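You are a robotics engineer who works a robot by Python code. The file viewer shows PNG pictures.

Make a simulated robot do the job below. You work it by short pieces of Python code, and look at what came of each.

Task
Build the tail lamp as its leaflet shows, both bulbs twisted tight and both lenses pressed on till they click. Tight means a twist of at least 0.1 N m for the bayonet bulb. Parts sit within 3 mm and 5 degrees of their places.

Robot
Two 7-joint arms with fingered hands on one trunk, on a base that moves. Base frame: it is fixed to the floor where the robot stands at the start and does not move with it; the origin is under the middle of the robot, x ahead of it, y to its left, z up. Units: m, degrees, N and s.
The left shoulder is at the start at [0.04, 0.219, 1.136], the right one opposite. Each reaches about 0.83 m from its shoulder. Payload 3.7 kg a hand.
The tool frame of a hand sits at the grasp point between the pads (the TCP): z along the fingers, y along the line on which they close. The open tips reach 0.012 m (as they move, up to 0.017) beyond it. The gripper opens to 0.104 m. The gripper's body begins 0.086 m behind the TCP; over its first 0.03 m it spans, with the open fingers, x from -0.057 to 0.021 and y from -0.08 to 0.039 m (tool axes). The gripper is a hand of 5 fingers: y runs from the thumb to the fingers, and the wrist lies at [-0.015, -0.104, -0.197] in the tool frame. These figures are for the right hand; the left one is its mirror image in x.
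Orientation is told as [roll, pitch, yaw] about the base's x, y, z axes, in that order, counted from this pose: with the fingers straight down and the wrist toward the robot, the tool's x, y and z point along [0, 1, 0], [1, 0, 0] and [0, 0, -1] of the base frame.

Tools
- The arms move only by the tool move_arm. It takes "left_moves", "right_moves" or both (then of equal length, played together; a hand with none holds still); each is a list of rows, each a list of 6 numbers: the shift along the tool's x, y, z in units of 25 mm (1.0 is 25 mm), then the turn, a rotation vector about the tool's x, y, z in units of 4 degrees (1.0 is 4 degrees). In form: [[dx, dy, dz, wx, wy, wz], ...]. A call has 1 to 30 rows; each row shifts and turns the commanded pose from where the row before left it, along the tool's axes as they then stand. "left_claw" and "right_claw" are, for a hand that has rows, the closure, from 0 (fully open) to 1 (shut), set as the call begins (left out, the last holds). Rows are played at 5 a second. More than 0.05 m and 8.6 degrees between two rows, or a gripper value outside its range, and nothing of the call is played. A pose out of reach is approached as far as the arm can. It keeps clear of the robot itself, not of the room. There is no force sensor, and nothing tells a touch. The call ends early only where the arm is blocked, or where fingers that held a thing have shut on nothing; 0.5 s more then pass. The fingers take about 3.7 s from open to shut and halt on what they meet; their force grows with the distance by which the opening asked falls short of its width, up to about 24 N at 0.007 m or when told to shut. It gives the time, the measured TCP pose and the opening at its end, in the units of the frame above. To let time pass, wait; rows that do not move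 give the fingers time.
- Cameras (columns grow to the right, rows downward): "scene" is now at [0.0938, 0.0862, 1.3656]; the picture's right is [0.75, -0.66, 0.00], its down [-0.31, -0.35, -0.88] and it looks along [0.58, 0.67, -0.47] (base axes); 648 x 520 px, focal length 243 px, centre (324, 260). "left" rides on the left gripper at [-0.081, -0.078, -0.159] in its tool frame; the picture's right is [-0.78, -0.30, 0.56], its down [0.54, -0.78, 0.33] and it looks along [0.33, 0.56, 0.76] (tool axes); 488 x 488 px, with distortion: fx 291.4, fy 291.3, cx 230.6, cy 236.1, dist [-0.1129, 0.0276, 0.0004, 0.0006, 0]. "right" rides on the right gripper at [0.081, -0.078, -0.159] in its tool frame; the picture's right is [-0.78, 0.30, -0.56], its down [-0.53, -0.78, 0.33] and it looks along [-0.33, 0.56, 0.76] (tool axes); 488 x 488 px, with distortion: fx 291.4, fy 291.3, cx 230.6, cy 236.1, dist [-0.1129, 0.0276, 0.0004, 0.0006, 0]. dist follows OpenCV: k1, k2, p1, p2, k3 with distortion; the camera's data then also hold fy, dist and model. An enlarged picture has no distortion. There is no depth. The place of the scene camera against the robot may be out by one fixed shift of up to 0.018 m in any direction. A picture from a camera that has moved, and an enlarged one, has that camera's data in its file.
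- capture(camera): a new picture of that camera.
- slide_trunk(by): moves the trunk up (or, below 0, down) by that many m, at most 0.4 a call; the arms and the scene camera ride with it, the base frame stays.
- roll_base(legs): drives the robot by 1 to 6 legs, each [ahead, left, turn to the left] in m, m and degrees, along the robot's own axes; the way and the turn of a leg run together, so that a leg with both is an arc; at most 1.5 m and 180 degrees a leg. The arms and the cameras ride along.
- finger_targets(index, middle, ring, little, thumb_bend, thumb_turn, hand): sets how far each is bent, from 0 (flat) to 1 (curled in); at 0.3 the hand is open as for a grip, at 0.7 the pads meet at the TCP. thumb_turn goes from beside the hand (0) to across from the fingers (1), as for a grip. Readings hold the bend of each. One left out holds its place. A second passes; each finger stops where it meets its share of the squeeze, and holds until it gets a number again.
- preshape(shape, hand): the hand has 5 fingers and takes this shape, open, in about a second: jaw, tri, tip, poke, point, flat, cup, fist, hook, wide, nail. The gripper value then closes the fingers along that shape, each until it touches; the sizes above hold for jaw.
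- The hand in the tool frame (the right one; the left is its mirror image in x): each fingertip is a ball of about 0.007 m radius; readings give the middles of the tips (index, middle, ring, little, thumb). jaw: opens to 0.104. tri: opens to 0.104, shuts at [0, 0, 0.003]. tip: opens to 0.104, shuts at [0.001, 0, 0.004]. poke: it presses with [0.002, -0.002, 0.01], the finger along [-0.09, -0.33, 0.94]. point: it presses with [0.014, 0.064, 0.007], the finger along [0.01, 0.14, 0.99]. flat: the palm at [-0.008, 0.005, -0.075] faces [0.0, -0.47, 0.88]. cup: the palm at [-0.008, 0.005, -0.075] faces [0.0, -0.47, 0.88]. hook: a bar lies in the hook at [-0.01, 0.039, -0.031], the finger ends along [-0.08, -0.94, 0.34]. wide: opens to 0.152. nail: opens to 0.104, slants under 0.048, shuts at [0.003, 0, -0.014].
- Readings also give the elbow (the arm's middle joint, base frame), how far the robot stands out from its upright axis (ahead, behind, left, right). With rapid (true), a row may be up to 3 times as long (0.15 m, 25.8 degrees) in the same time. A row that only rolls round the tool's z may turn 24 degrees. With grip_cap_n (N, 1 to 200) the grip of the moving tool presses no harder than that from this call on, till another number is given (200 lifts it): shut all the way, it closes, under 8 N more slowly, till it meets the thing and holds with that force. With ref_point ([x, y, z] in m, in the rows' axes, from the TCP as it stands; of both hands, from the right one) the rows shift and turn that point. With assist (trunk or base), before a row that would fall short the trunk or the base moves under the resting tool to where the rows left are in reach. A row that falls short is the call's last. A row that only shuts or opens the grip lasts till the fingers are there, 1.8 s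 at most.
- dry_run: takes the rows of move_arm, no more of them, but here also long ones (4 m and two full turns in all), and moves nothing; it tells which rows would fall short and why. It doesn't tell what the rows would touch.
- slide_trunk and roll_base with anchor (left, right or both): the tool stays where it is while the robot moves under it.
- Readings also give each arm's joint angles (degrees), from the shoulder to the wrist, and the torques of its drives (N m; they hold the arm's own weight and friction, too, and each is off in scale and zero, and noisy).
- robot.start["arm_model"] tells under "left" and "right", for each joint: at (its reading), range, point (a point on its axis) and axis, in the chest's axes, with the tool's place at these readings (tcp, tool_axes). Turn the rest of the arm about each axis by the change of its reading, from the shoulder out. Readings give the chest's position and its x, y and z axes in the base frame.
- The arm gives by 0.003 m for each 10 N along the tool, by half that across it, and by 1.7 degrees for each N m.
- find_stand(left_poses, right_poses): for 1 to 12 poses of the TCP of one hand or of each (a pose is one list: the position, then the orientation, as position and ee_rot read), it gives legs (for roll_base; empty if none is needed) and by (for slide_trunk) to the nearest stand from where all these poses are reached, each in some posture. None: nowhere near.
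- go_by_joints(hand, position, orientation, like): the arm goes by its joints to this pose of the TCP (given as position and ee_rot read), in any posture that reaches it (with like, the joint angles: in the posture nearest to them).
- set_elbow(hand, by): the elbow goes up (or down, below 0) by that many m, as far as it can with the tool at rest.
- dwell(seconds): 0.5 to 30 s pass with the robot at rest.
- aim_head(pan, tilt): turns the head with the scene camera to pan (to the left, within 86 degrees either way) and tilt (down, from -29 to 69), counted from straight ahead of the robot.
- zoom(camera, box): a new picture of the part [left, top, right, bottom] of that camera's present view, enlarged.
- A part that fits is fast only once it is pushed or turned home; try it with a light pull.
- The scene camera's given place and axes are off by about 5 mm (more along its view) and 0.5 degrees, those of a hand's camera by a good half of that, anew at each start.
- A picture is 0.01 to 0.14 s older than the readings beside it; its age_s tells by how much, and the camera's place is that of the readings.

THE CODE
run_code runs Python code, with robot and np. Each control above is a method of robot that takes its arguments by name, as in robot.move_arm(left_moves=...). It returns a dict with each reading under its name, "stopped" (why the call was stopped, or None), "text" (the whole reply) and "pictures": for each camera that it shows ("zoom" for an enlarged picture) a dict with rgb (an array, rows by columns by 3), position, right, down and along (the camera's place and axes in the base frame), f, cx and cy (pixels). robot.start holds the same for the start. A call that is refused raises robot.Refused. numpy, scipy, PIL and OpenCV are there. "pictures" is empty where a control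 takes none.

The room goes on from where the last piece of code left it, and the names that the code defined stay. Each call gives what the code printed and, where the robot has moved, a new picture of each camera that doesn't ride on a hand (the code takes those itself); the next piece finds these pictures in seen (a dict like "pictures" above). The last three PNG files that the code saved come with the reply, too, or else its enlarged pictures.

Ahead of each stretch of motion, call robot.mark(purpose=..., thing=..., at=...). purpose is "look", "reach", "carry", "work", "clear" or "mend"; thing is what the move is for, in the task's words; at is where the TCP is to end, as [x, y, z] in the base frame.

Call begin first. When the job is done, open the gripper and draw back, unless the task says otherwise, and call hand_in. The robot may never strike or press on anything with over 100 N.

Request:
begin()

```text
The code runs in /workdir/runs/start0.
time_s: 0.0
left_position: [0.3683, 0.4586, 1.0583]
left_ee_rot: [0.0, 0.2, 0.0]
left_finger_gap: 0.1034
left_shape: jaw
left_bend: [0.3, 0.3, 0.3, 0.3, 0.3, 0.97]
left_fingertips: [[-0.0057, 0.0587, 0.0027], [0.0109, 0.0587, 0.0045], [0.0281, 0.0603, 0.0], [0.043, 0.0575, -0.0192], [0.0003, -0.0593, 0.0022]]
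left_joint angles: [-15.6, 77.3, 51.4, 116.1, 82.2, -91.6, 15.9]
left_joint torques: [4.46, 13.1, 5.55, -0.77, -0.25, 0.8, 0.03]
left_elbow: [0.0386, 0.5296, 1.0789]
right_position: [0.3582, 0.0492, 1.0943]
right_ee_rot: [-0.1, 0.1, 0.0]
right_finger_gap: 0.1036
right_shape: jaw
right_bend: [0.3, 0.3, 0.3, 0.3, 0.3, 0.97]
right_fingertips: [[0.0051, 0.0581, 0.0025], [-0.0107, 0.0592, 0.0041], [-0.0281, 0.0595, 0.0007], [-0.0436, 0.0567, -0.0193], [0.0007, -0.0595, 0.0018]]
right_joint angles: [114.1, 9.2, -79.0, 114.5, -98.1, 103.1, -76.8]
right_joint torques: [12.73, 1.54, 5.12, -2.86, -0.73, 0.23, 0.03]
right_elbow: [0.3259, -0.2477, 1.2673]
trunk travel left (down, up): [-0.373, 0.098]
robot x, y, heading: [0.0034, 0.0013, 0.1]
stands out: [0.445, 0.361, 0.598, 0.312]
chest position: [0.0022, 0.0029, 1.135]
chest axes: [[1.0, 0.0, -0.0009], [0.0, 1.0, -0.0023], [0.0009, 0.0023, 1.0]]
head pan, tilt: [48.9, 27.8]
at 0 s; pictures: scene
```

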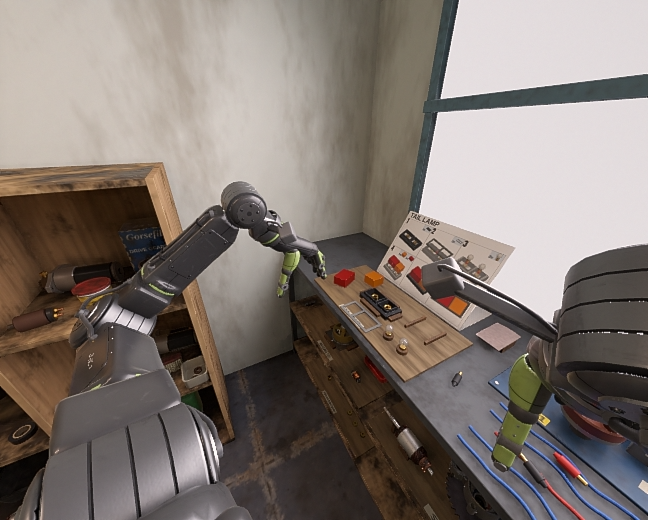

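```python
from PIL import Image
import json
def sv(p,name):
    Image.fromarray(np.asarray(p['rgb']).astype(np.uint8)).save(name)
r=robot.zoom(camera='scene',box=[370,200,530,330]); print(r['text']); sv(r['pictures']['zoom'],'z1.png')
r=robot.zoom(camera='scene',box=[310,250,480,385]); print(r['text']); sv(r['pictures']['zoom'],'z2.png')
print({k:(v if k not in('pictures',) else None) for k,v in robot.start.items()})
```

```text
4.00 times; it has an f, cx and cy of its own
3.81 times; it has an f, cx and cy of its own
{'stopped': None, 'text': 'time_s: 0.0\nleft_position: [0.3683, 0.4586, 1.0583]\nleft_ee_rot: [0.0, 0.2, 0.0]\nleft_finger_gap: 0.1034\nleft_shape: jaw\nleft_bend: [0.3, 0.3, 0.3, 0.3, 0.3, 0.97]\nleft_fingertips: [[-0.0057, 0.0587, 0.0027], [0.0109, 0.0587, 0.0045], [0.0281, 0.0603, 0.0], [0.043, 0.0575, -0.0192], [0.0003, -0.0593, 0.0022]]\nleft_joint angles: [-15.6, 77.3, 51.4, 116.1, 82.2, -91.6, 15.9]\nleft_joint torques: [4.46, 13.1, 5.55, -0.77, -0.25, 0.8, 0.03]\nleft_elbow: [0.0386, 0.5296, 1.0789]\nright_position: [0.3582, 0.0492, 1.0943]\nright_ee_rot: [-0.1, 0.1, 0.0]\nright_finger_gap: 0.1036\nright_shape: jaw\nright_bend: [0.3, 0.3, 0.3, 0.3, 0.3, 0.97]\nright_fingertips: [[0.0051, 0.0581, 0.0025], [-0.0107, 0.0592, 0.0041], [-0.0281, 0.0595, 0.0007], [-0.0436, 0.0567, -0.0193], [0.0007, -0.0595, 0.0018]]\nright_joint angles: [114.1, 9.2, -79.0, 114.5, -98.1, 103.1, -76.8]\nright_joint torques: [12.73, 1.54, 5.12, -2.86, -0.73, 0.23, 0.03]\nright_elbow: [0.3259, -0.2477, 1.2673]\ntrunk travel left (down, up): [-0.373, 0.098]\nrobot x, y, heading: [0.0034, 0.0013, 0.1]\nstands out: [0.445, 0.361, 0.598, 0.312]\nchest position: [0.0022, 0.0029, 1.135]\nchest axes: [[1.0, 0.0, -0.0009], [0.0, 1.0, -0.0023], [0.0009, 0.0023, 1.0]]\nhead pan, tilt: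 [48.9, 27.8]', 'time_s': 0.0, 'left_position': [0.3683, 0.4586, 1.0583], 'left_ee_rot': [0.0, 0.2, 0.0], 'left_finger_gap': 0.1034, 'left_shape': 'jaw', 'left_bend': [0.3, 0.3, 0.3, 0.3, 0.3, 0.97], 'left_fingertips': [[-0.0057, 0.0587, 0.0027], [0.0109, 0.0587, 0.0045], [0.0281, 0.0603, 0.0], [0.043, 0.0575, -0.0192], [0.0003, -0.0593, 0.0022]], 'left_joint angles': [-15.6, 77.3, 51.4, 116.1, 82.2, -91.6, 15.9], 'left_joint torques': [4.46, 13.1, 5.55, -0.77, -0.25, 0.8, 0.03], 'left_elbow': [0.0386, 0.5296, 1.0789], 'right_position': [0.3582, 0.0492, 1.0943], 'right_ee_rot': [-0.1, 0.1, 0.0], 'right_finger_gap': 0.1036, 'right_shape': 'jaw', 'right_bend': [0.3, 0.3, 0.3, 0.3, 0.3, 0.97], 'right_fingertips': [[0.0051, 0.0581, 0.0025], [-0.0107, 0.0592, 0.0041], [-0.0281, 0.0595, 0.0007], [-0.0436, 0.0567, -0.0193], [0.0007, -0.0595, 0.0018]], 'right_joint angles': [114.1, 9.2, -79.0, 114.5, -98.1, 103.1, -76.8], 'right_joint torques': [12.73, 1.54, 5.12, -2.86, -0.73, 0.23, 0.03], 'right_elbow': [0.3259, -0.2477, 1.2673], 'trunk travel left (down, up)': [-0.373, 0.098], 'robot x, y, heading': [0.0034, 0.0013, 0.1], 'stands out': [0.445, 0.361, 0.598, 0.312], 'chest position': [0.0022, 0.0029, 1.135], 'chest axes': [[1.0, 0.0, -0.0009], [0.0, 1.0, -0.0023], [0.0009, 0.0023, 1.0]], 'head pan, tilt': [48.9, 27.8], 'pictures': None, 'arm_model': {'left': {'at': [-15.63, 77.34, 51.36, 116.09, 82.24, -91.63, 15.9], 'range': [[-66.0, 170.0], [-23.0, 147.0], [-147.0, 147.0], [2.0, 144.0], [-164.0, 164.0], [-115.0, 115.0], [-172.0, 172.0]], 'point': [[0.039, 0.148, 0.001], [0.039, 0.2165, 0.0011], [0.0334, 0.3094, -0.0188], [0.0364, 0.5296, -0.0538], [0.1127, 0.5227, 0.0037], [0.262, 0.4676, 0.1234], [0.2952, 0.4677, 0.0795]], 'axis': [[0.0, -1.0, -0.0023], [0.9633, 0.0006, -0.2685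], [0.0588, -0.9762, 0.2089], [0.5889, -0.135, -0.7969], [-0.7498, 0.2767, -0.601], [-0.2194, -0.9609, -0.1687], [-0.6026, -0.0025, 0.7981]], 'slides': [False, False, False, False, False, False, False], 'tcp': [0.3666, 0.4532, -0.0738], 'tool_axes': [[0.0008, 1.0, 0.0038], [1.0, -0.0009, 0.0009], [0.0009, 0.0038, -1.0]]}, 'right': {'at': [114.11, 9.18, -79.04, 114.51, -98.11, 103.12, -76.8], 'range': [[-66.0, 170.0], [-23.0, 147.0], [-147.0, 147.0], [2.0, 144.0], [-164.0, 164.0], [-115.0, 115.0], [-172.0, 172.0]], 'point': [[0.039, -0.1532, 0.0003], [0.039, -0.2217, 0.0001], [0.1247, -0.237, 0.0385], [0.326, -0.2533, 0.133], [0.3134, -0.1593, 0.1471], [0.2508, 0.0294, 0.1572], [0.2839, 0.0296, 0.1133]], 'axis': [[0.0, -1.0, -0.0023], [0.4093, 0.0021, -0.9124], [0.9007, -0.1605, 0.4037], [-0.4295, -0.1898, 0.8829], [-0.3144, 0.9479, 0.0508], [-0.7775, -0.2264, -0.5867], [0.6018, 0.003, -0.7986]], 'slides': [False, False, False, False, False, False, False], 'tcp': [0.3553, 0.0451, -0.04], 'tool_axes': [[-0.0002, 1.0, 0.0035], [1.0, 0.0002, 0.0], [0.0, 0.0035, -1.0]]}}}
at 0 s; pictures: z1.png, z2.png
```

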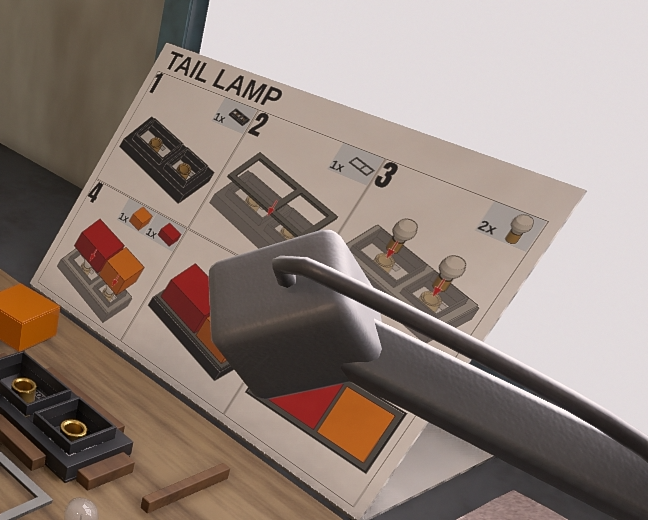

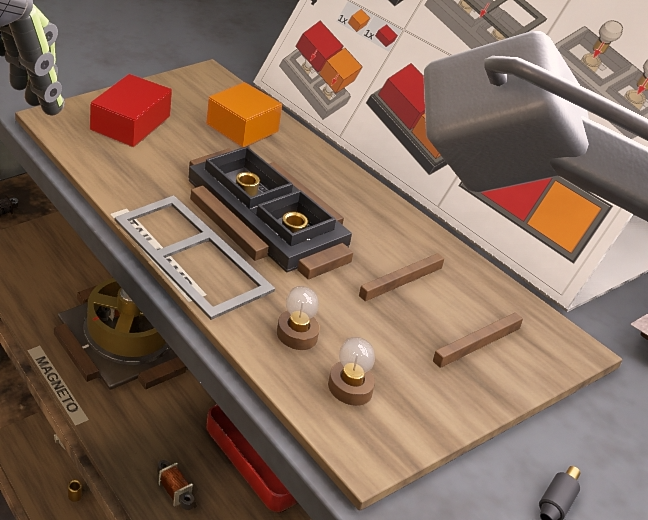

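```python
r=robot.capture(camera='right'); pr=r['pictures']['right']; sv(pr,'r.png'); print(r['text']); print({k:v for k,v in pr.items() if k!='rgb'})
r=robot.capture(camera='left'); pl=r['pictures']['left']; sv(pl,'l.png'); print({k:v for k,v in pl.items() if k!='rgb'})
r=robot.zoom(camera='scene',box=[330,265,438,352]); print(r['text']); sv(r['pictures']['zoom'],'z2.png'); print({k:v for k,v in r['pictures']['zoom'].items() if k!='rgb'})
```

```text
taken
{'position': array([0.2794, 0.13  , 1.2536]), 'right': array([ 0.2965, -0.7754,  0.5576]), 'down': array([-0.7778, -0.5348, -0.3302]), 'along': array([ 0.5542, -0.3358, -0.7616]), 'f': 291.4, 'cx': 230.6, 'cy': 236.1, 'fy': 291.3, 'dist': array([-0.1129,  0.0276,  0.0004,  0.0006,  0.    ]), 'model': 'radial', 'age_s': 0.026}
{'position': array([0.2893, 0.3781, 1.217 ]), 'right': array([-0.2968, -0.7765, -0.5558]), 'down': array([-0.7764,  0.5351, -0.3331]), 'along': array([ 0.556 ,  0.3327, -0.7617]), 'f': 291.4, 'cx': 230.6, 'cy': 236.1, 'fy': 291.3, 'dist': array([-0.1129,  0.0276,  0.0004,  0.0006,  0.    ]), 'model': 'radial', 'age_s': 0.047}
5.98 times; it has an f, cx and cy of its own
{'position': array([0.0938, 0.0862, 1.3656]), 'right': array([ 0.7536, -0.6573,  0.0008]), 'down': array([-0.3071, -0.3531, -0.8838]), 'along': array([ 0.5812,  0.6658, -0.4679]), 'f': 1454.9, 'cx': -34.6, 'cy': -29.9, 'age_s': 0.028}
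at 0 s; pictures: r.png, l.png, z2.png
```

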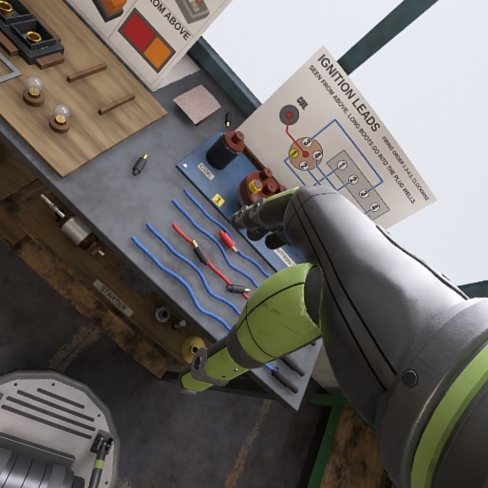

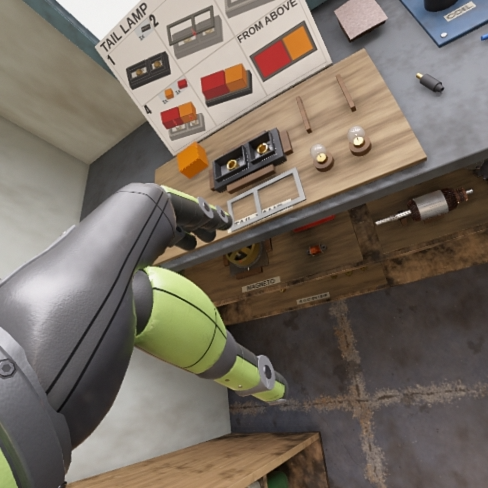

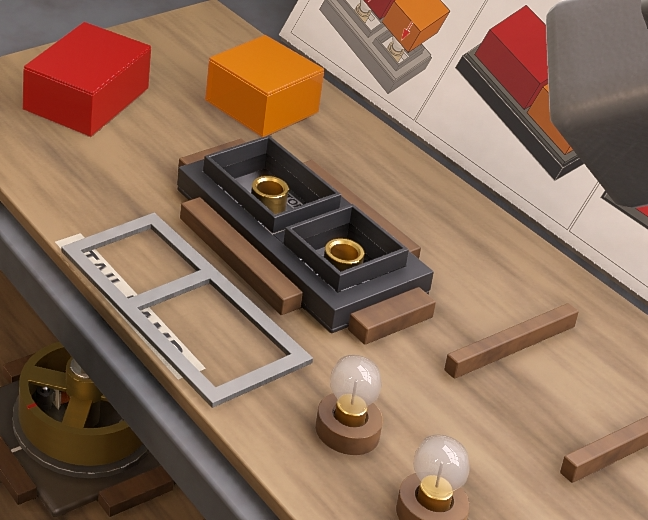

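```python
def Z(cam,box,name=None):
    r=robot.zoom(camera=cam,box=box); p=r['pictures']['zoom']
    if name: sv(p,name)
    return p
a=Z('left',[90,0,230,150],'z1.png')
b=Z('left',[190,0,340,110],'z2.png')
c=Z('left',[200,110,320,230],'z3.png')
print({k:v for k,v in c.items() if k!='rgb'}, c['rgb'].shape)
```

```text
{'position': array([0.2893, 0.3781, 1.217 ]), 'right': array([-0.2968, -0.7765, -0.5558]), 'down': array([-0.7764,  0.5351, -0.3331]), 'along': array([ 0.556 ,  0.3327, -0.7617]), 'f': 1145.8, 'cx': 124.2, 'cy': 512.1, 'age_s': 0.047} (488, 488, 3)
at 0 s; pictures: z1.png, z2.png, z3.png
```

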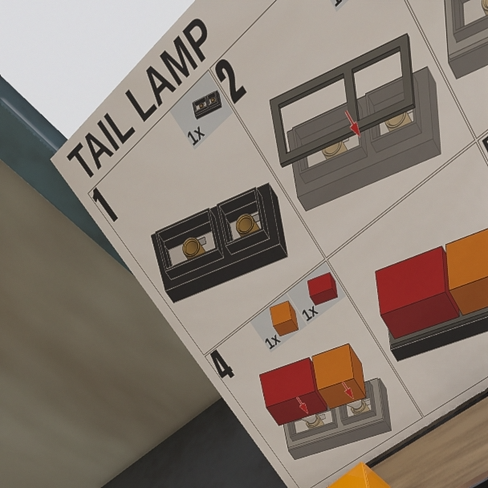

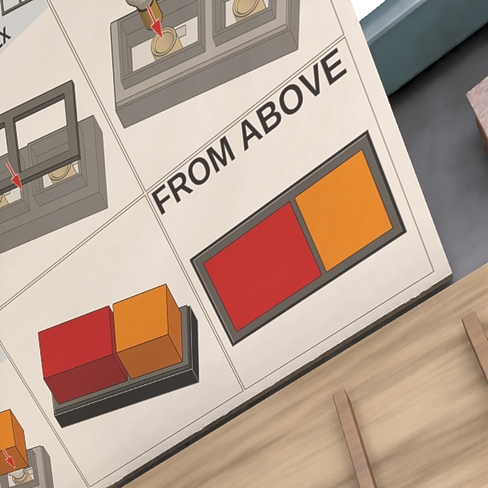

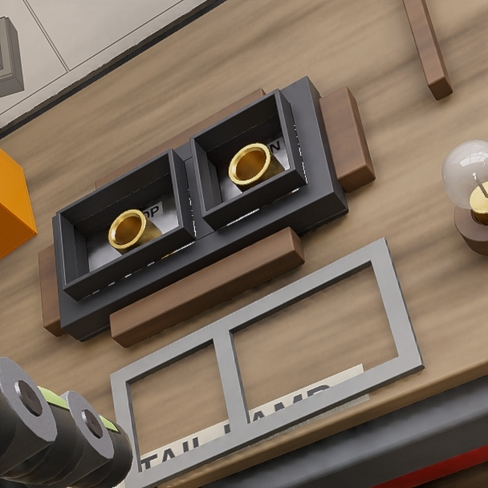

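```python
a=Z('scene',[450,230,520,290],'z1.png')
b=Z('left',[300,115,380,180],'z2.png')
c=Z('scene',[375,318,420,362],'z3.png')
for p in (a,b,c): print({k:v for k,v in p.items() if k!='rgb'}, p['rgb'].shape)
```

```text
{'position': array([0.0938, 0.0862, 1.3656]), 'right': array([ 0.7536, -0.6573,  0.0008]), 'down': array([-0.3071, -0.3531, -0.8838]), 'along': array([ 0.5812,  0.6658, -0.4679]), 'f': 2109.5, 'cx': -1071.3, 'cy': 260.0, 'age_s': 0.028} (520, 648, 3)
{'position': array([0.2893, 0.3781, 1.217 ]), 'right': array([-0.2968, -0.7765, -0.5558]), 'down': array([-0.7764,  0.5351, -0.3331]), 'along': array([ 0.556 ,  0.3327, -0.7617]), 'f': 1640.0, 'cx': -394.5, 'cy': 761.7, 'age_s': 0.047} (488, 488, 3)
{'position': array([0.0938, 0.0862, 1.3656]), 'right': array([ 0.7536, -0.6573,  0.0008]), 'down': array([-0.3071, -0.3531, -0.8838]), 'along': array([ 0.5812,  0.6658, -0.4679]), 'f': 2876.6, 'cx': -544.6, 'cy': -685.5, 'age_s': 0.028} (520, 648, 3)
at 0 s; pictures: z1.png, z2.png, z3.png
```

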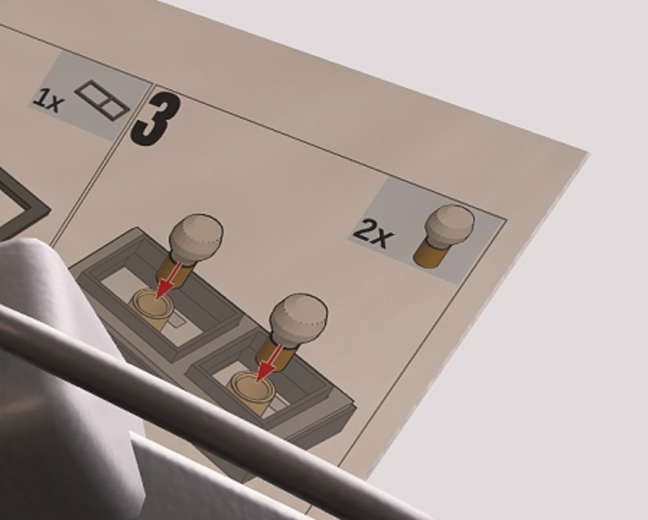

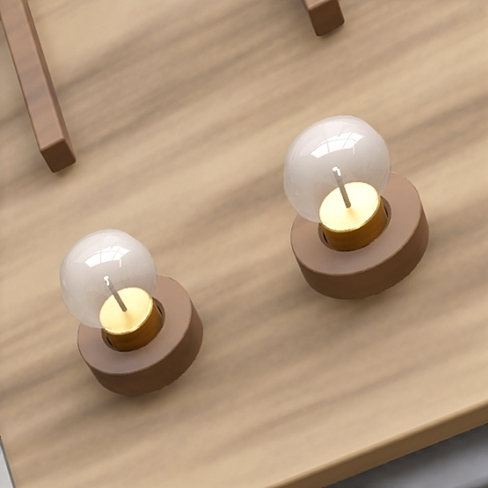

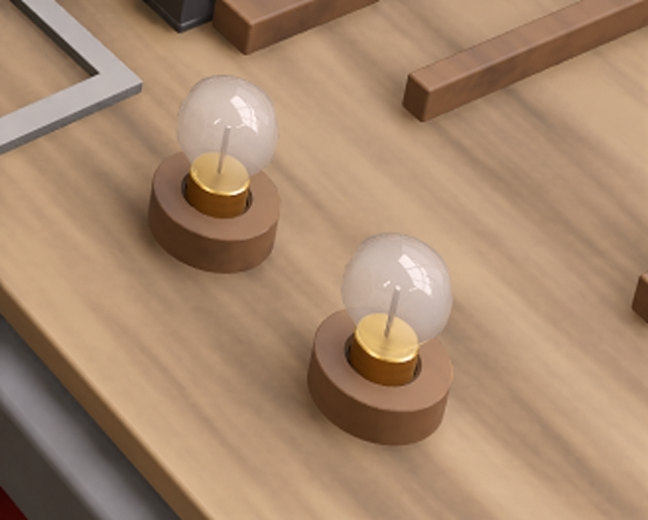

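```python
import cv2
def ray(p,u,v):
    if 'dist' in p and p['dist'] is not None:
        K=np.array([[p['f'],0,p['cx']],[0,p.get('fy',p['f']),p['cy']],[0,0,1]])
        x,y=cv2.undistortPoints(np.array([[[u,v]]],float),K,np.array(p['dist']))[0,0]
    else:
        x=(u-p['cx'])/p['f']; y=(v-p['cy'])/p['f']
    d=np.array(p['along'])+x*np.array(p['right'])+y*np.array(p['down'])
    return np.array(p['position'],float), d/np.linalg.norm(d)
def onz(p,u,v,z):
    o,d=ray(p,u,v); return o+d*(z-o[2])/d[2]
def tri(*obs):
    A=np.zeros((3,3));b=np.zeros(3);rs=[]
    for p,u,v in obs:
        o,d=ray(p,u,v);M=np.eye(3)-np.outer(d,d);A+=M;b+=M@o;rs.append((o,M))
    X=np.linalg.solve(A,b)
    return X,[round(float(np.linalg.norm(M@(X-o)))*1000,1) for o,M in rs]
def proj(p,X):
    X=np.atleast_2d(np.array(X,float))-np.array(p['position'])
    z=X@np.array(p['along']);x=X@np.array(p['right'])/z;y=X@np.array(p['down'])/z
    if 'dist' in p and p['dist'] is not None:
        k1,k2,p1,p2,k3=p['dist'];r2=x*x+y*y;s=1+k1*r2+k2*r2*r2+k3*r2**3
        x,y=x*s+2*p1*x*y+p2*(r2+2*x*x),y*s+p1*(r2+2*y*y)+2*p2*x*y
    return np.stack([p['cx']+p['f']*x,p['cy']+p.get('fy',p['f'])*y],1)
def big(p,name,s=2,grid=True,pts=None,lines=None):
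    im=cv2.resize(np.asarray(p['rgb']).astype(np.uint8),None,fx=s,fy=s,interpolation=cv2.INTER_CUBIC)
    h,w=p['rgb'].shape[:2]
    if grid:
        for u in range(0,w,50):
            cv2.line(im,(int((u+.5)*s),0),(int((u+.5)*s),8),(0,255,0),1);cv2.putText(im,str(u),(int(u*s)+2,20),0,0.4,(0,255,0),1)
        for v in range(0,h,50):
            cv2.line(im,(0,int((v+.5)*s)),(8,int((v+.5)*s)),(0,255,0),1);cv2.putText(im,str(v),(10,int(v*s)+4),0,0.4,(0,255,0),1)
    if pts is not None:
        for q in proj(p,pts):
            cv2.circle(im,tuple(np.round(((q+.5)*s-.5)*16).astype(int).tolist()),2*16,(0,255,255),1,cv2.LINE_AA,4)
    if lines is not None:
        for L in lines:
            q=np.round(((proj(p,L)+.5)*s-.5)*16).astype(np.int32)
            cv2.polylines(im,[q],False,(0,255,0),1,cv2.LINE_AA,4)
    Image.fromarray(im).save(name)
np.set_printoptions(precision=4,suppress=True,linewidth=150)
S1=Z('scene',[332,275,412,339]); L1=Z('left',[205,120,315,230]); R1=Z('right',[0,0,100,100])
big(S1,'a.png');big(L1,'b.png');big(R1,'c.png')
```

```text
at 0 s; pictures: a.png, b.png, c.png
```

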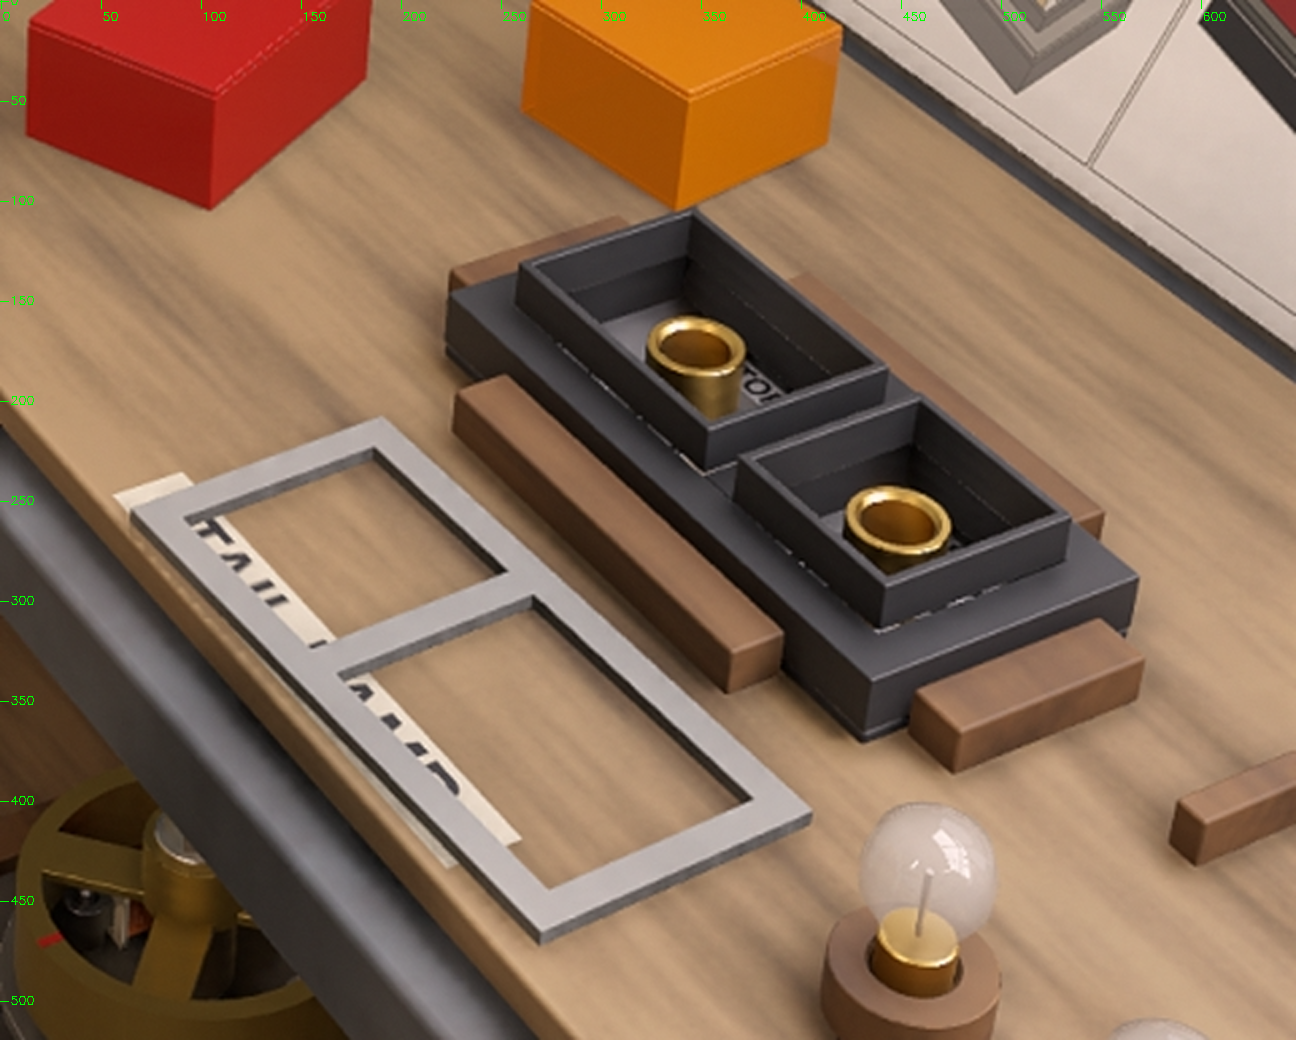

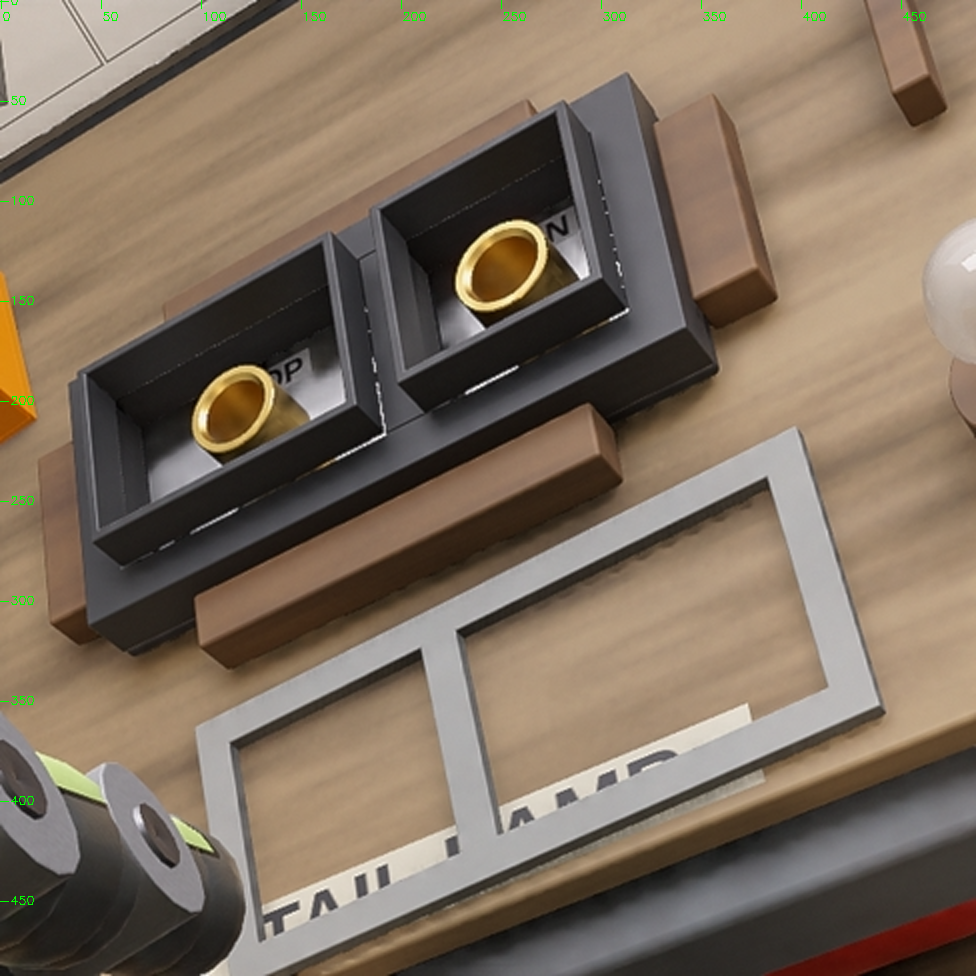

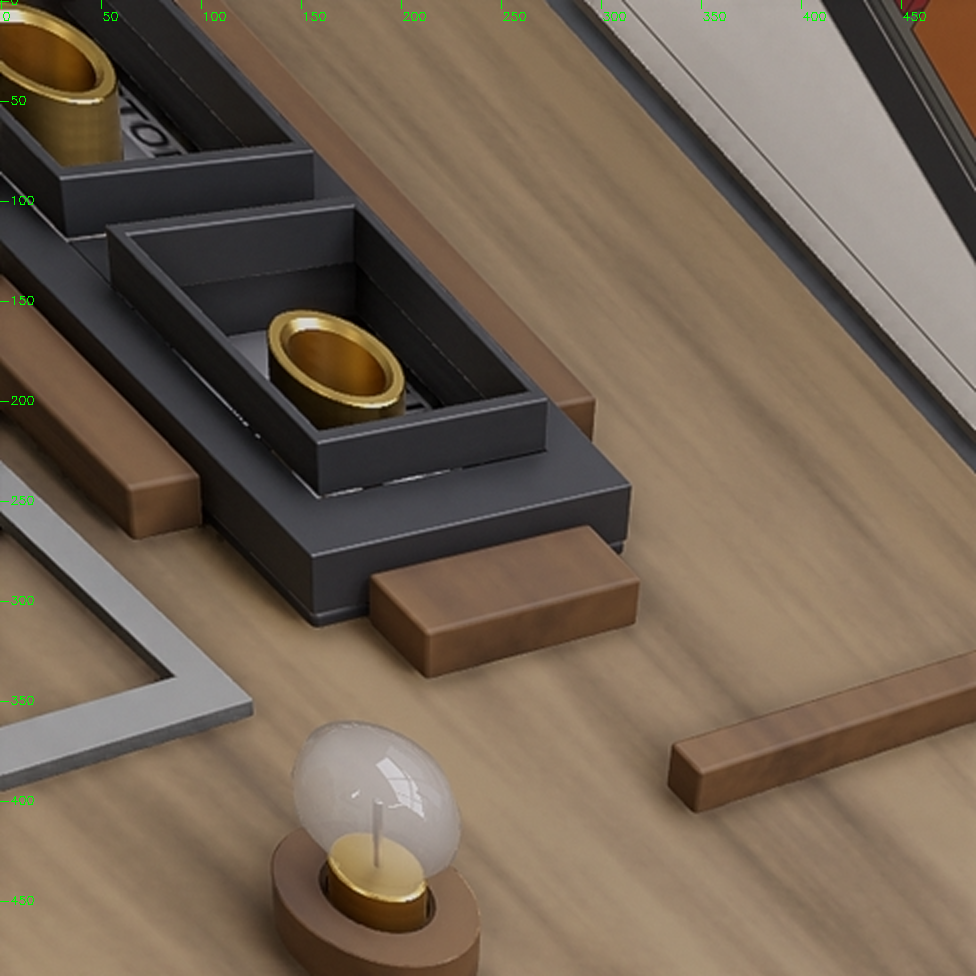

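```python
def h(u,v,s=2): return ((u+.5)/s-.5,(v+.5)/s-.5)
C={'A_fl':[(693,208),(77,372),None],'A_nl':[(519,264),(93,537),None],'A_nr':[(708,430),(363,404),(61,178)],'A_fr':[(886,367),(331,233),(312,150)],
'B_fl':[(921,393),(370,209),(355,200)],'B_nl':[(737,457),(398,379),(106,229)],'B_nr':[(884,586),(604,278),(318,441)],'B_fr':[(1070,515),(563,100),(546,398)],
'H_nr':[(866,682),(686,326),(313,556)],'H_fr':[(1138,577),(627,72),(630,486)],'H_nl':[(449,293),(87,610),None],
'G_fr':[(811,813),(797,427),(252,702)],'G_nr':[(541,932),(880,706),None],'G_fl':[(381,417),(196,728),None],
'sA':[(696,347),(234,409),None],'sB':[(898,520),(502,266),(336,360)],'Hb_nr':[(862,741),(718,372),(315,626)]}
for k,v in C.items():
    obs=[(p,*h(*q)) for p,q in zip((S1,L1,R1),v) if q]
    s=f"{k} all {tri(*obs)}  SL {tri(*obs[:2])}"
    if len(obs)==3: s+=f" LR {tri(*obs[1:])}"
    print(s)
```

```text
A_fl all (array([0.6945, 0.503 , 0.8814]), [0.9, 0.9])  SL (array([0.6945, 0.503 , 0.8814]), [0.9, 0.9])
A_nl all (array([0.6488, 0.5124, 0.8836]), [1.8, 1.8])  SL (array([0.6488, 0.5124, 0.8836]), [1.8, 1.8])
A_nr all (array([0.6655, 0.4608, 0.8548]), [10.5, 2.3, 8.9])  SL (array([0.6367, 0.453 , 0.8799]), [1.0, 1.0]) LR (array([0.6795, 0.4618, 0.8422]), [1.7, 1.7])
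A_fr all (array([0.7121, 0.4498, 0.8547]), [10.4, 1.9, 9.1])  SL (array([0.6823, 0.4434, 0.8782]), [0.7, 0.7]) LR (array([0.7284, 0.4509, 0.8415]), [1.5, 1.5])
B_fl all (array([0.7103, 0.44  , 0.8542]), [10.0, 1.6, 8.8])  SL (array([0.6825, 0.4347, 0.8765]), [0.7, 0.7]) LR (array([0.7261, 0.4408, 0.8411]), [0.9, 0.9])
B_nl all (array([0.6641, 0.4519, 0.8541]), [10.5, 1.9, 8.7])  SL (array([0.6368, 0.4452, 0.8784]), [1.7, 1.7]) LR (array([0.6782, 0.4527, 0.8416]), [0.7, 0.7])
B_nr all (array([0.652 , 0.4069, 0.8549]), [10.1, 1.8, 9.1])  SL (array([0.6285, 0.4039, 0.8756]), [1.1, 1.1]) LR (array([0.666 , 0.4066, 0.8419]), [1.8, 1.8])
B_fr all (array([0.6972, 0.3949, 0.8561]), [9.9, 1.3, 9.0])  SL (array([0.6733, 0.3929, 0.8754]), [0.8, 0.8]) LR (array([0.7132, 0.3945, 0.8427]), [1.3, 1.3])
H_nr all (array([0.6394, 0.3995, 0.8428]), [10.5, 1.5, 9.3])  SL (array([0.6167, 0.3971, 0.8639]), [1.8, 1.8]) LR (array([0.6534, 0.3989, 0.8294]), [1.5, 1.5])
H_fr all (array([0.7041, 0.3817, 0.8449]), [9.8, 1.1, 9.0])  SL (array([0.6812, 0.3807, 0.8635]), [1.0, 1.0]) LR (array([0.7204, 0.381 , 0.8311]), [1.2, 1.2])
H_nl all (array([0.6398, 0.5224, 0.8761]), [2.9, 2.9])  SL (array([0.6398, 0.5224, 0.8761]), [2.9, 2.9])
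G_fr all (array([0.6149, 0.3931, 0.8282]), [9.9, 1.5, 8.8])  SL (array([0.595 , 0.3913, 0.8484]), [1.8, 1.8]) LR (array([0.6272, 0.3923, 0.8151]), [1.6, 1.6])
G_nr all (array([0.5351, 0.4052, 0.8469]), [2.1, 2.1])  SL (array([0.5351, 0.4052, 0.8469]), [2.1, 2.1])
G_fl all (array([0.6148, 0.5178, 0.8576]), [2.1, 2.1])  SL (array([0.6148, 0.5178, 0.8576]), [2.1, 2.1])
sA all (array([0.6665, 0.4786, 0.8716]), [1.1, 1.1])  SL (array([0.6665, 0.4786, 0.8716]), [1.1, 1.1])
sB all (array([0.6809, 0.4234, 0.846 ]), [10.0, 1.6, 8.8])  SL (array([0.6558, 0.4194, 0.8676]), [1.0, 1.0]) LR (array([0.6957, 0.4237, 0.8328]), [1.2, 1.2])
Hb_nr all (array([0.6406, 0.3999, 0.8262]), [10.0, 1.6, 9.0])  SL (array([0.6188, 0.3976, 0.8471]), [1.3, 1.3]) LR (array([0.6541, 0.3994, 0.8121]), [1.7, 1.7])
at 0 s; pictures: none, as the robot has not moved
```

```python
S0=robot.start['pictures']['scene']
big(S0,'a.png');big(pl,'b.png');big(pr,'c.png')
for n,q in dict(shelf=(232,440),wall=(225,375),wall2=(293,350)).items(): print(n,onz(S0,*q,0))
for n,q in dict(board_nr=(426,157),board_fr=(363,48),bench1=(486,152),bench2=(230,243),bulb1=(323,162),bulb2=(359,146),amber=(195,165)).items(): print(n,onz(pl,*q,0.812))
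print(onz(pl,230,434,0),onz(pl,322,432,0))
```

```text
shelf [0.1781 0.8813 0.    ]
wall [0.2936 1.2676 0.    ]
wall2 [0.7324 1.1497 0.    ]
board_nr [0.5065 0.2357 0.812 ]
board_fr [0.7689 0.1682 0.812 ]
bench1 [0.4655 0.1805 0.812 ]
bench2 [0.573 0.561 0.812]
bulb1 [0.6027 0.3512 0.812 ]
bulb2 [0.5877 0.2926 0.812 ]
amber [0.8087 0.5747 0.812 ]
[0.2914 1.2522 0.    ] [0.1895 0.847  0.    ]
at 0 s; pictures: a.png, b.png, c.png
```

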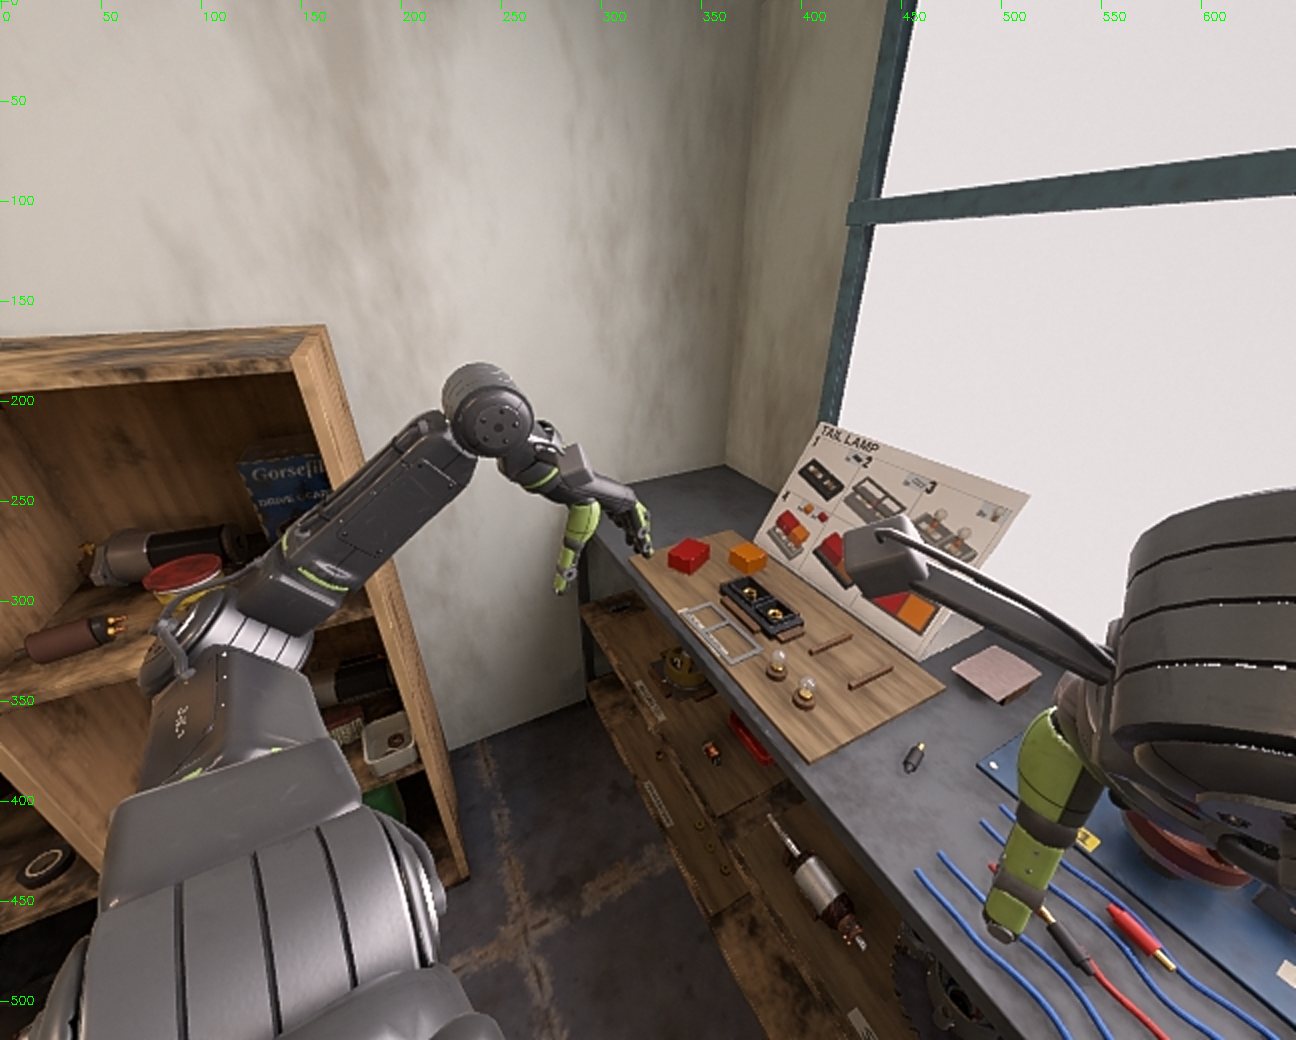

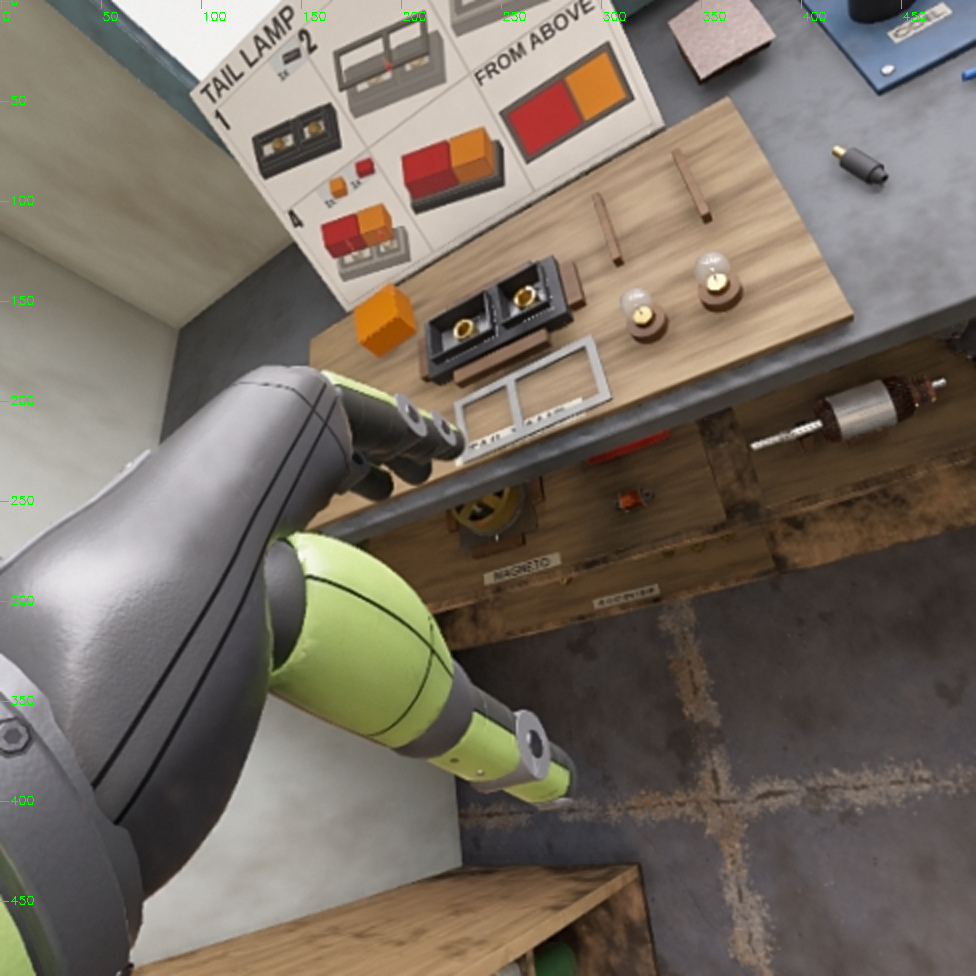

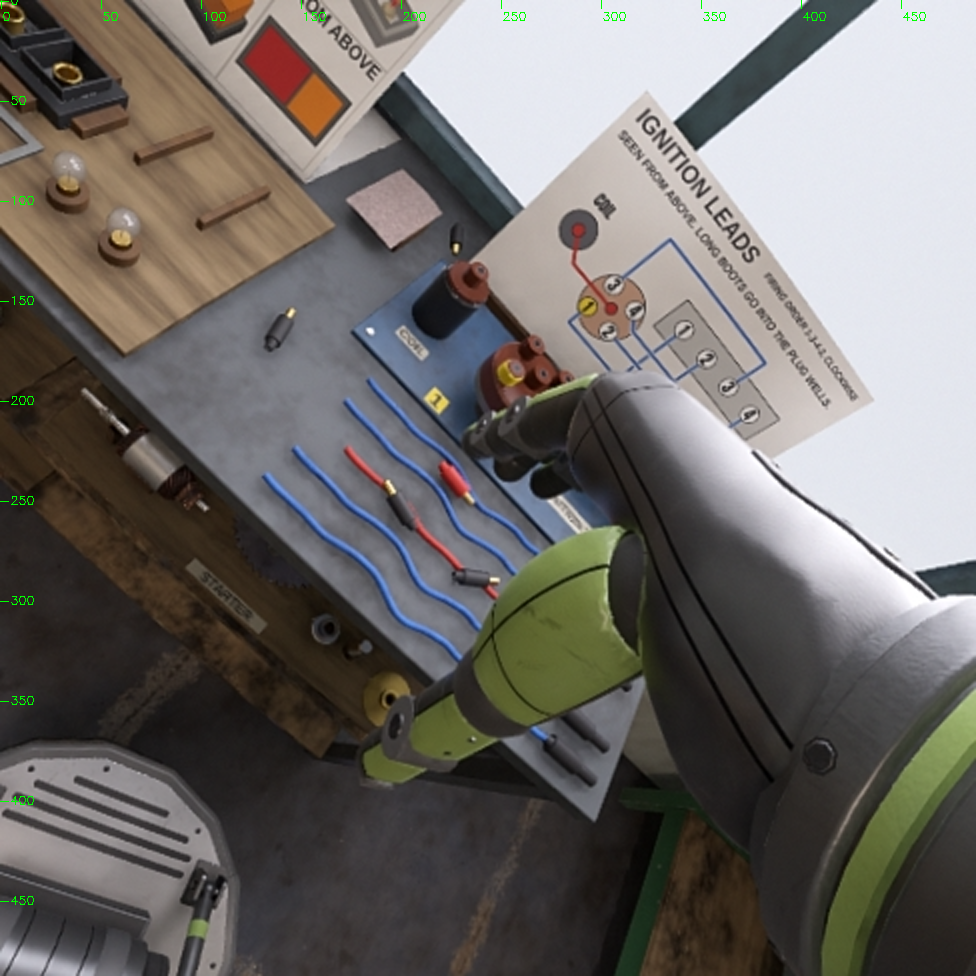

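```python
def rectinfo(P):
    P=np.array(P); c=P.mean(0)
    e=[P[(i+1)%len(P)]-P[i] for i in range(len(P))]
    return c,[ (round(np.linalg.norm(x)*1000,1),round(np.degrees(np.arctan2(x[1],x[0])),1)) for x in e]
def on(p,qs,z,s=2): return [onz(p,*h(*q,s),z) for q in qs]
print('A',rectinfo(on(L1,[(77,372),(93,537),(363,404),(331,233)],.842)))
print('B',rectinfo(on(L1,[(370,209),(398,379),(604,278),(563,100)],.842)))
print('H',rectinfo(on(L1,[(69,384),(87,610),(686,326),(627,72)],.830)))
print('Gbig',rectinfo(on(L1,[(456,630),(498,834),(828,686),(768,477)],.815)))
print('Gsmall',rectinfo(on(L1,[(230,743),(258,941),(459,852),(420,648)],.815)))
print('G',rectinfo(on(L1,[(196,728),(880,706),(797,427)],.815)))
S2=Z('scene',[325,250,395,306]); big(S2,'a.png')
L2=Z('left',[160,130,230,200]); big(L2,'b.png')
for q in [(0,376),(60,372),(100,397),(118,445),(115,480)]: print(onz(pr,*q,0.2),onz(pr,*q,0.3))
```

```text
A (array([0.7107, 0.4899, 0.842 ]), [(np.float64(48.5), np.float64(166.1)), (np.float64(70.8), np.float64(-105.8)), (np.float64(49.5), np.float64(-12.8)), (np.float64(69.9), np.float64(75.0))])
B (array([0.694 , 0.4234, 0.842 ]), [(np.float64(48.4), np.float64(165.7)), (np.float64(47.9), np.float64(-106.1)), (np.float64(50.1), np.float64(-13.8)), (np.float64(47.5), np.float64(76.0))])
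H (array([0.7048, 0.4619, 0.83  ]), [(np.float64(67.0), np.float64(165.3)), (np.float64(149.5), np.float64(-105.9)), (np.float64(71.4), np.float64(-14.5)), (np.float64(149.2), np.float64(75.7))])
Gbig (array([0.6019, 0.4424, 0.815 ]), [(np.float64(51.4), np.float64(167.5)), (np.float64(71.5), np.float64(-102.4)), (np.float64(51.1), np.float64(-12.6)), (np.float64(71.6), np.float64(77.4))])
Gsmall (array([0.6167, 0.5101, 0.815 ]), [(np.float64(50.9), np.float64(167.1)), (np.float64(49.2), np.float64(-102.7)), (np.float64(51.4), np.float64(-12.8)), (np.float64(49.1), np.float64(77.9))])
G (array([0.6135, 0.4446, 0.815 ]), [(np.float64(160.6), np.float64(-127.4)), (np.float64(67.9), np.float64(-12.6)), (np.float64(145.8), np.float64(77.6))])
[0.1961 0.1716 0.2   ] [0.204  0.1676 0.3   ]
[0.2653 0.0327 0.2   ] [0.2667 0.0419 0.3   ]
[ 0.2439 -0.1121  0.2   ] [ 0.2472 -0.0892  0.3   ]
[ 0.1369 -0.2291  0.2   ] [ 0.1504 -0.1951  0.3   ]
[ 0.0476 -0.2639  0.2   ] [ 0.0696 -0.2265  0.3   ]
at 0 s; pictures: a.png, b.png
```

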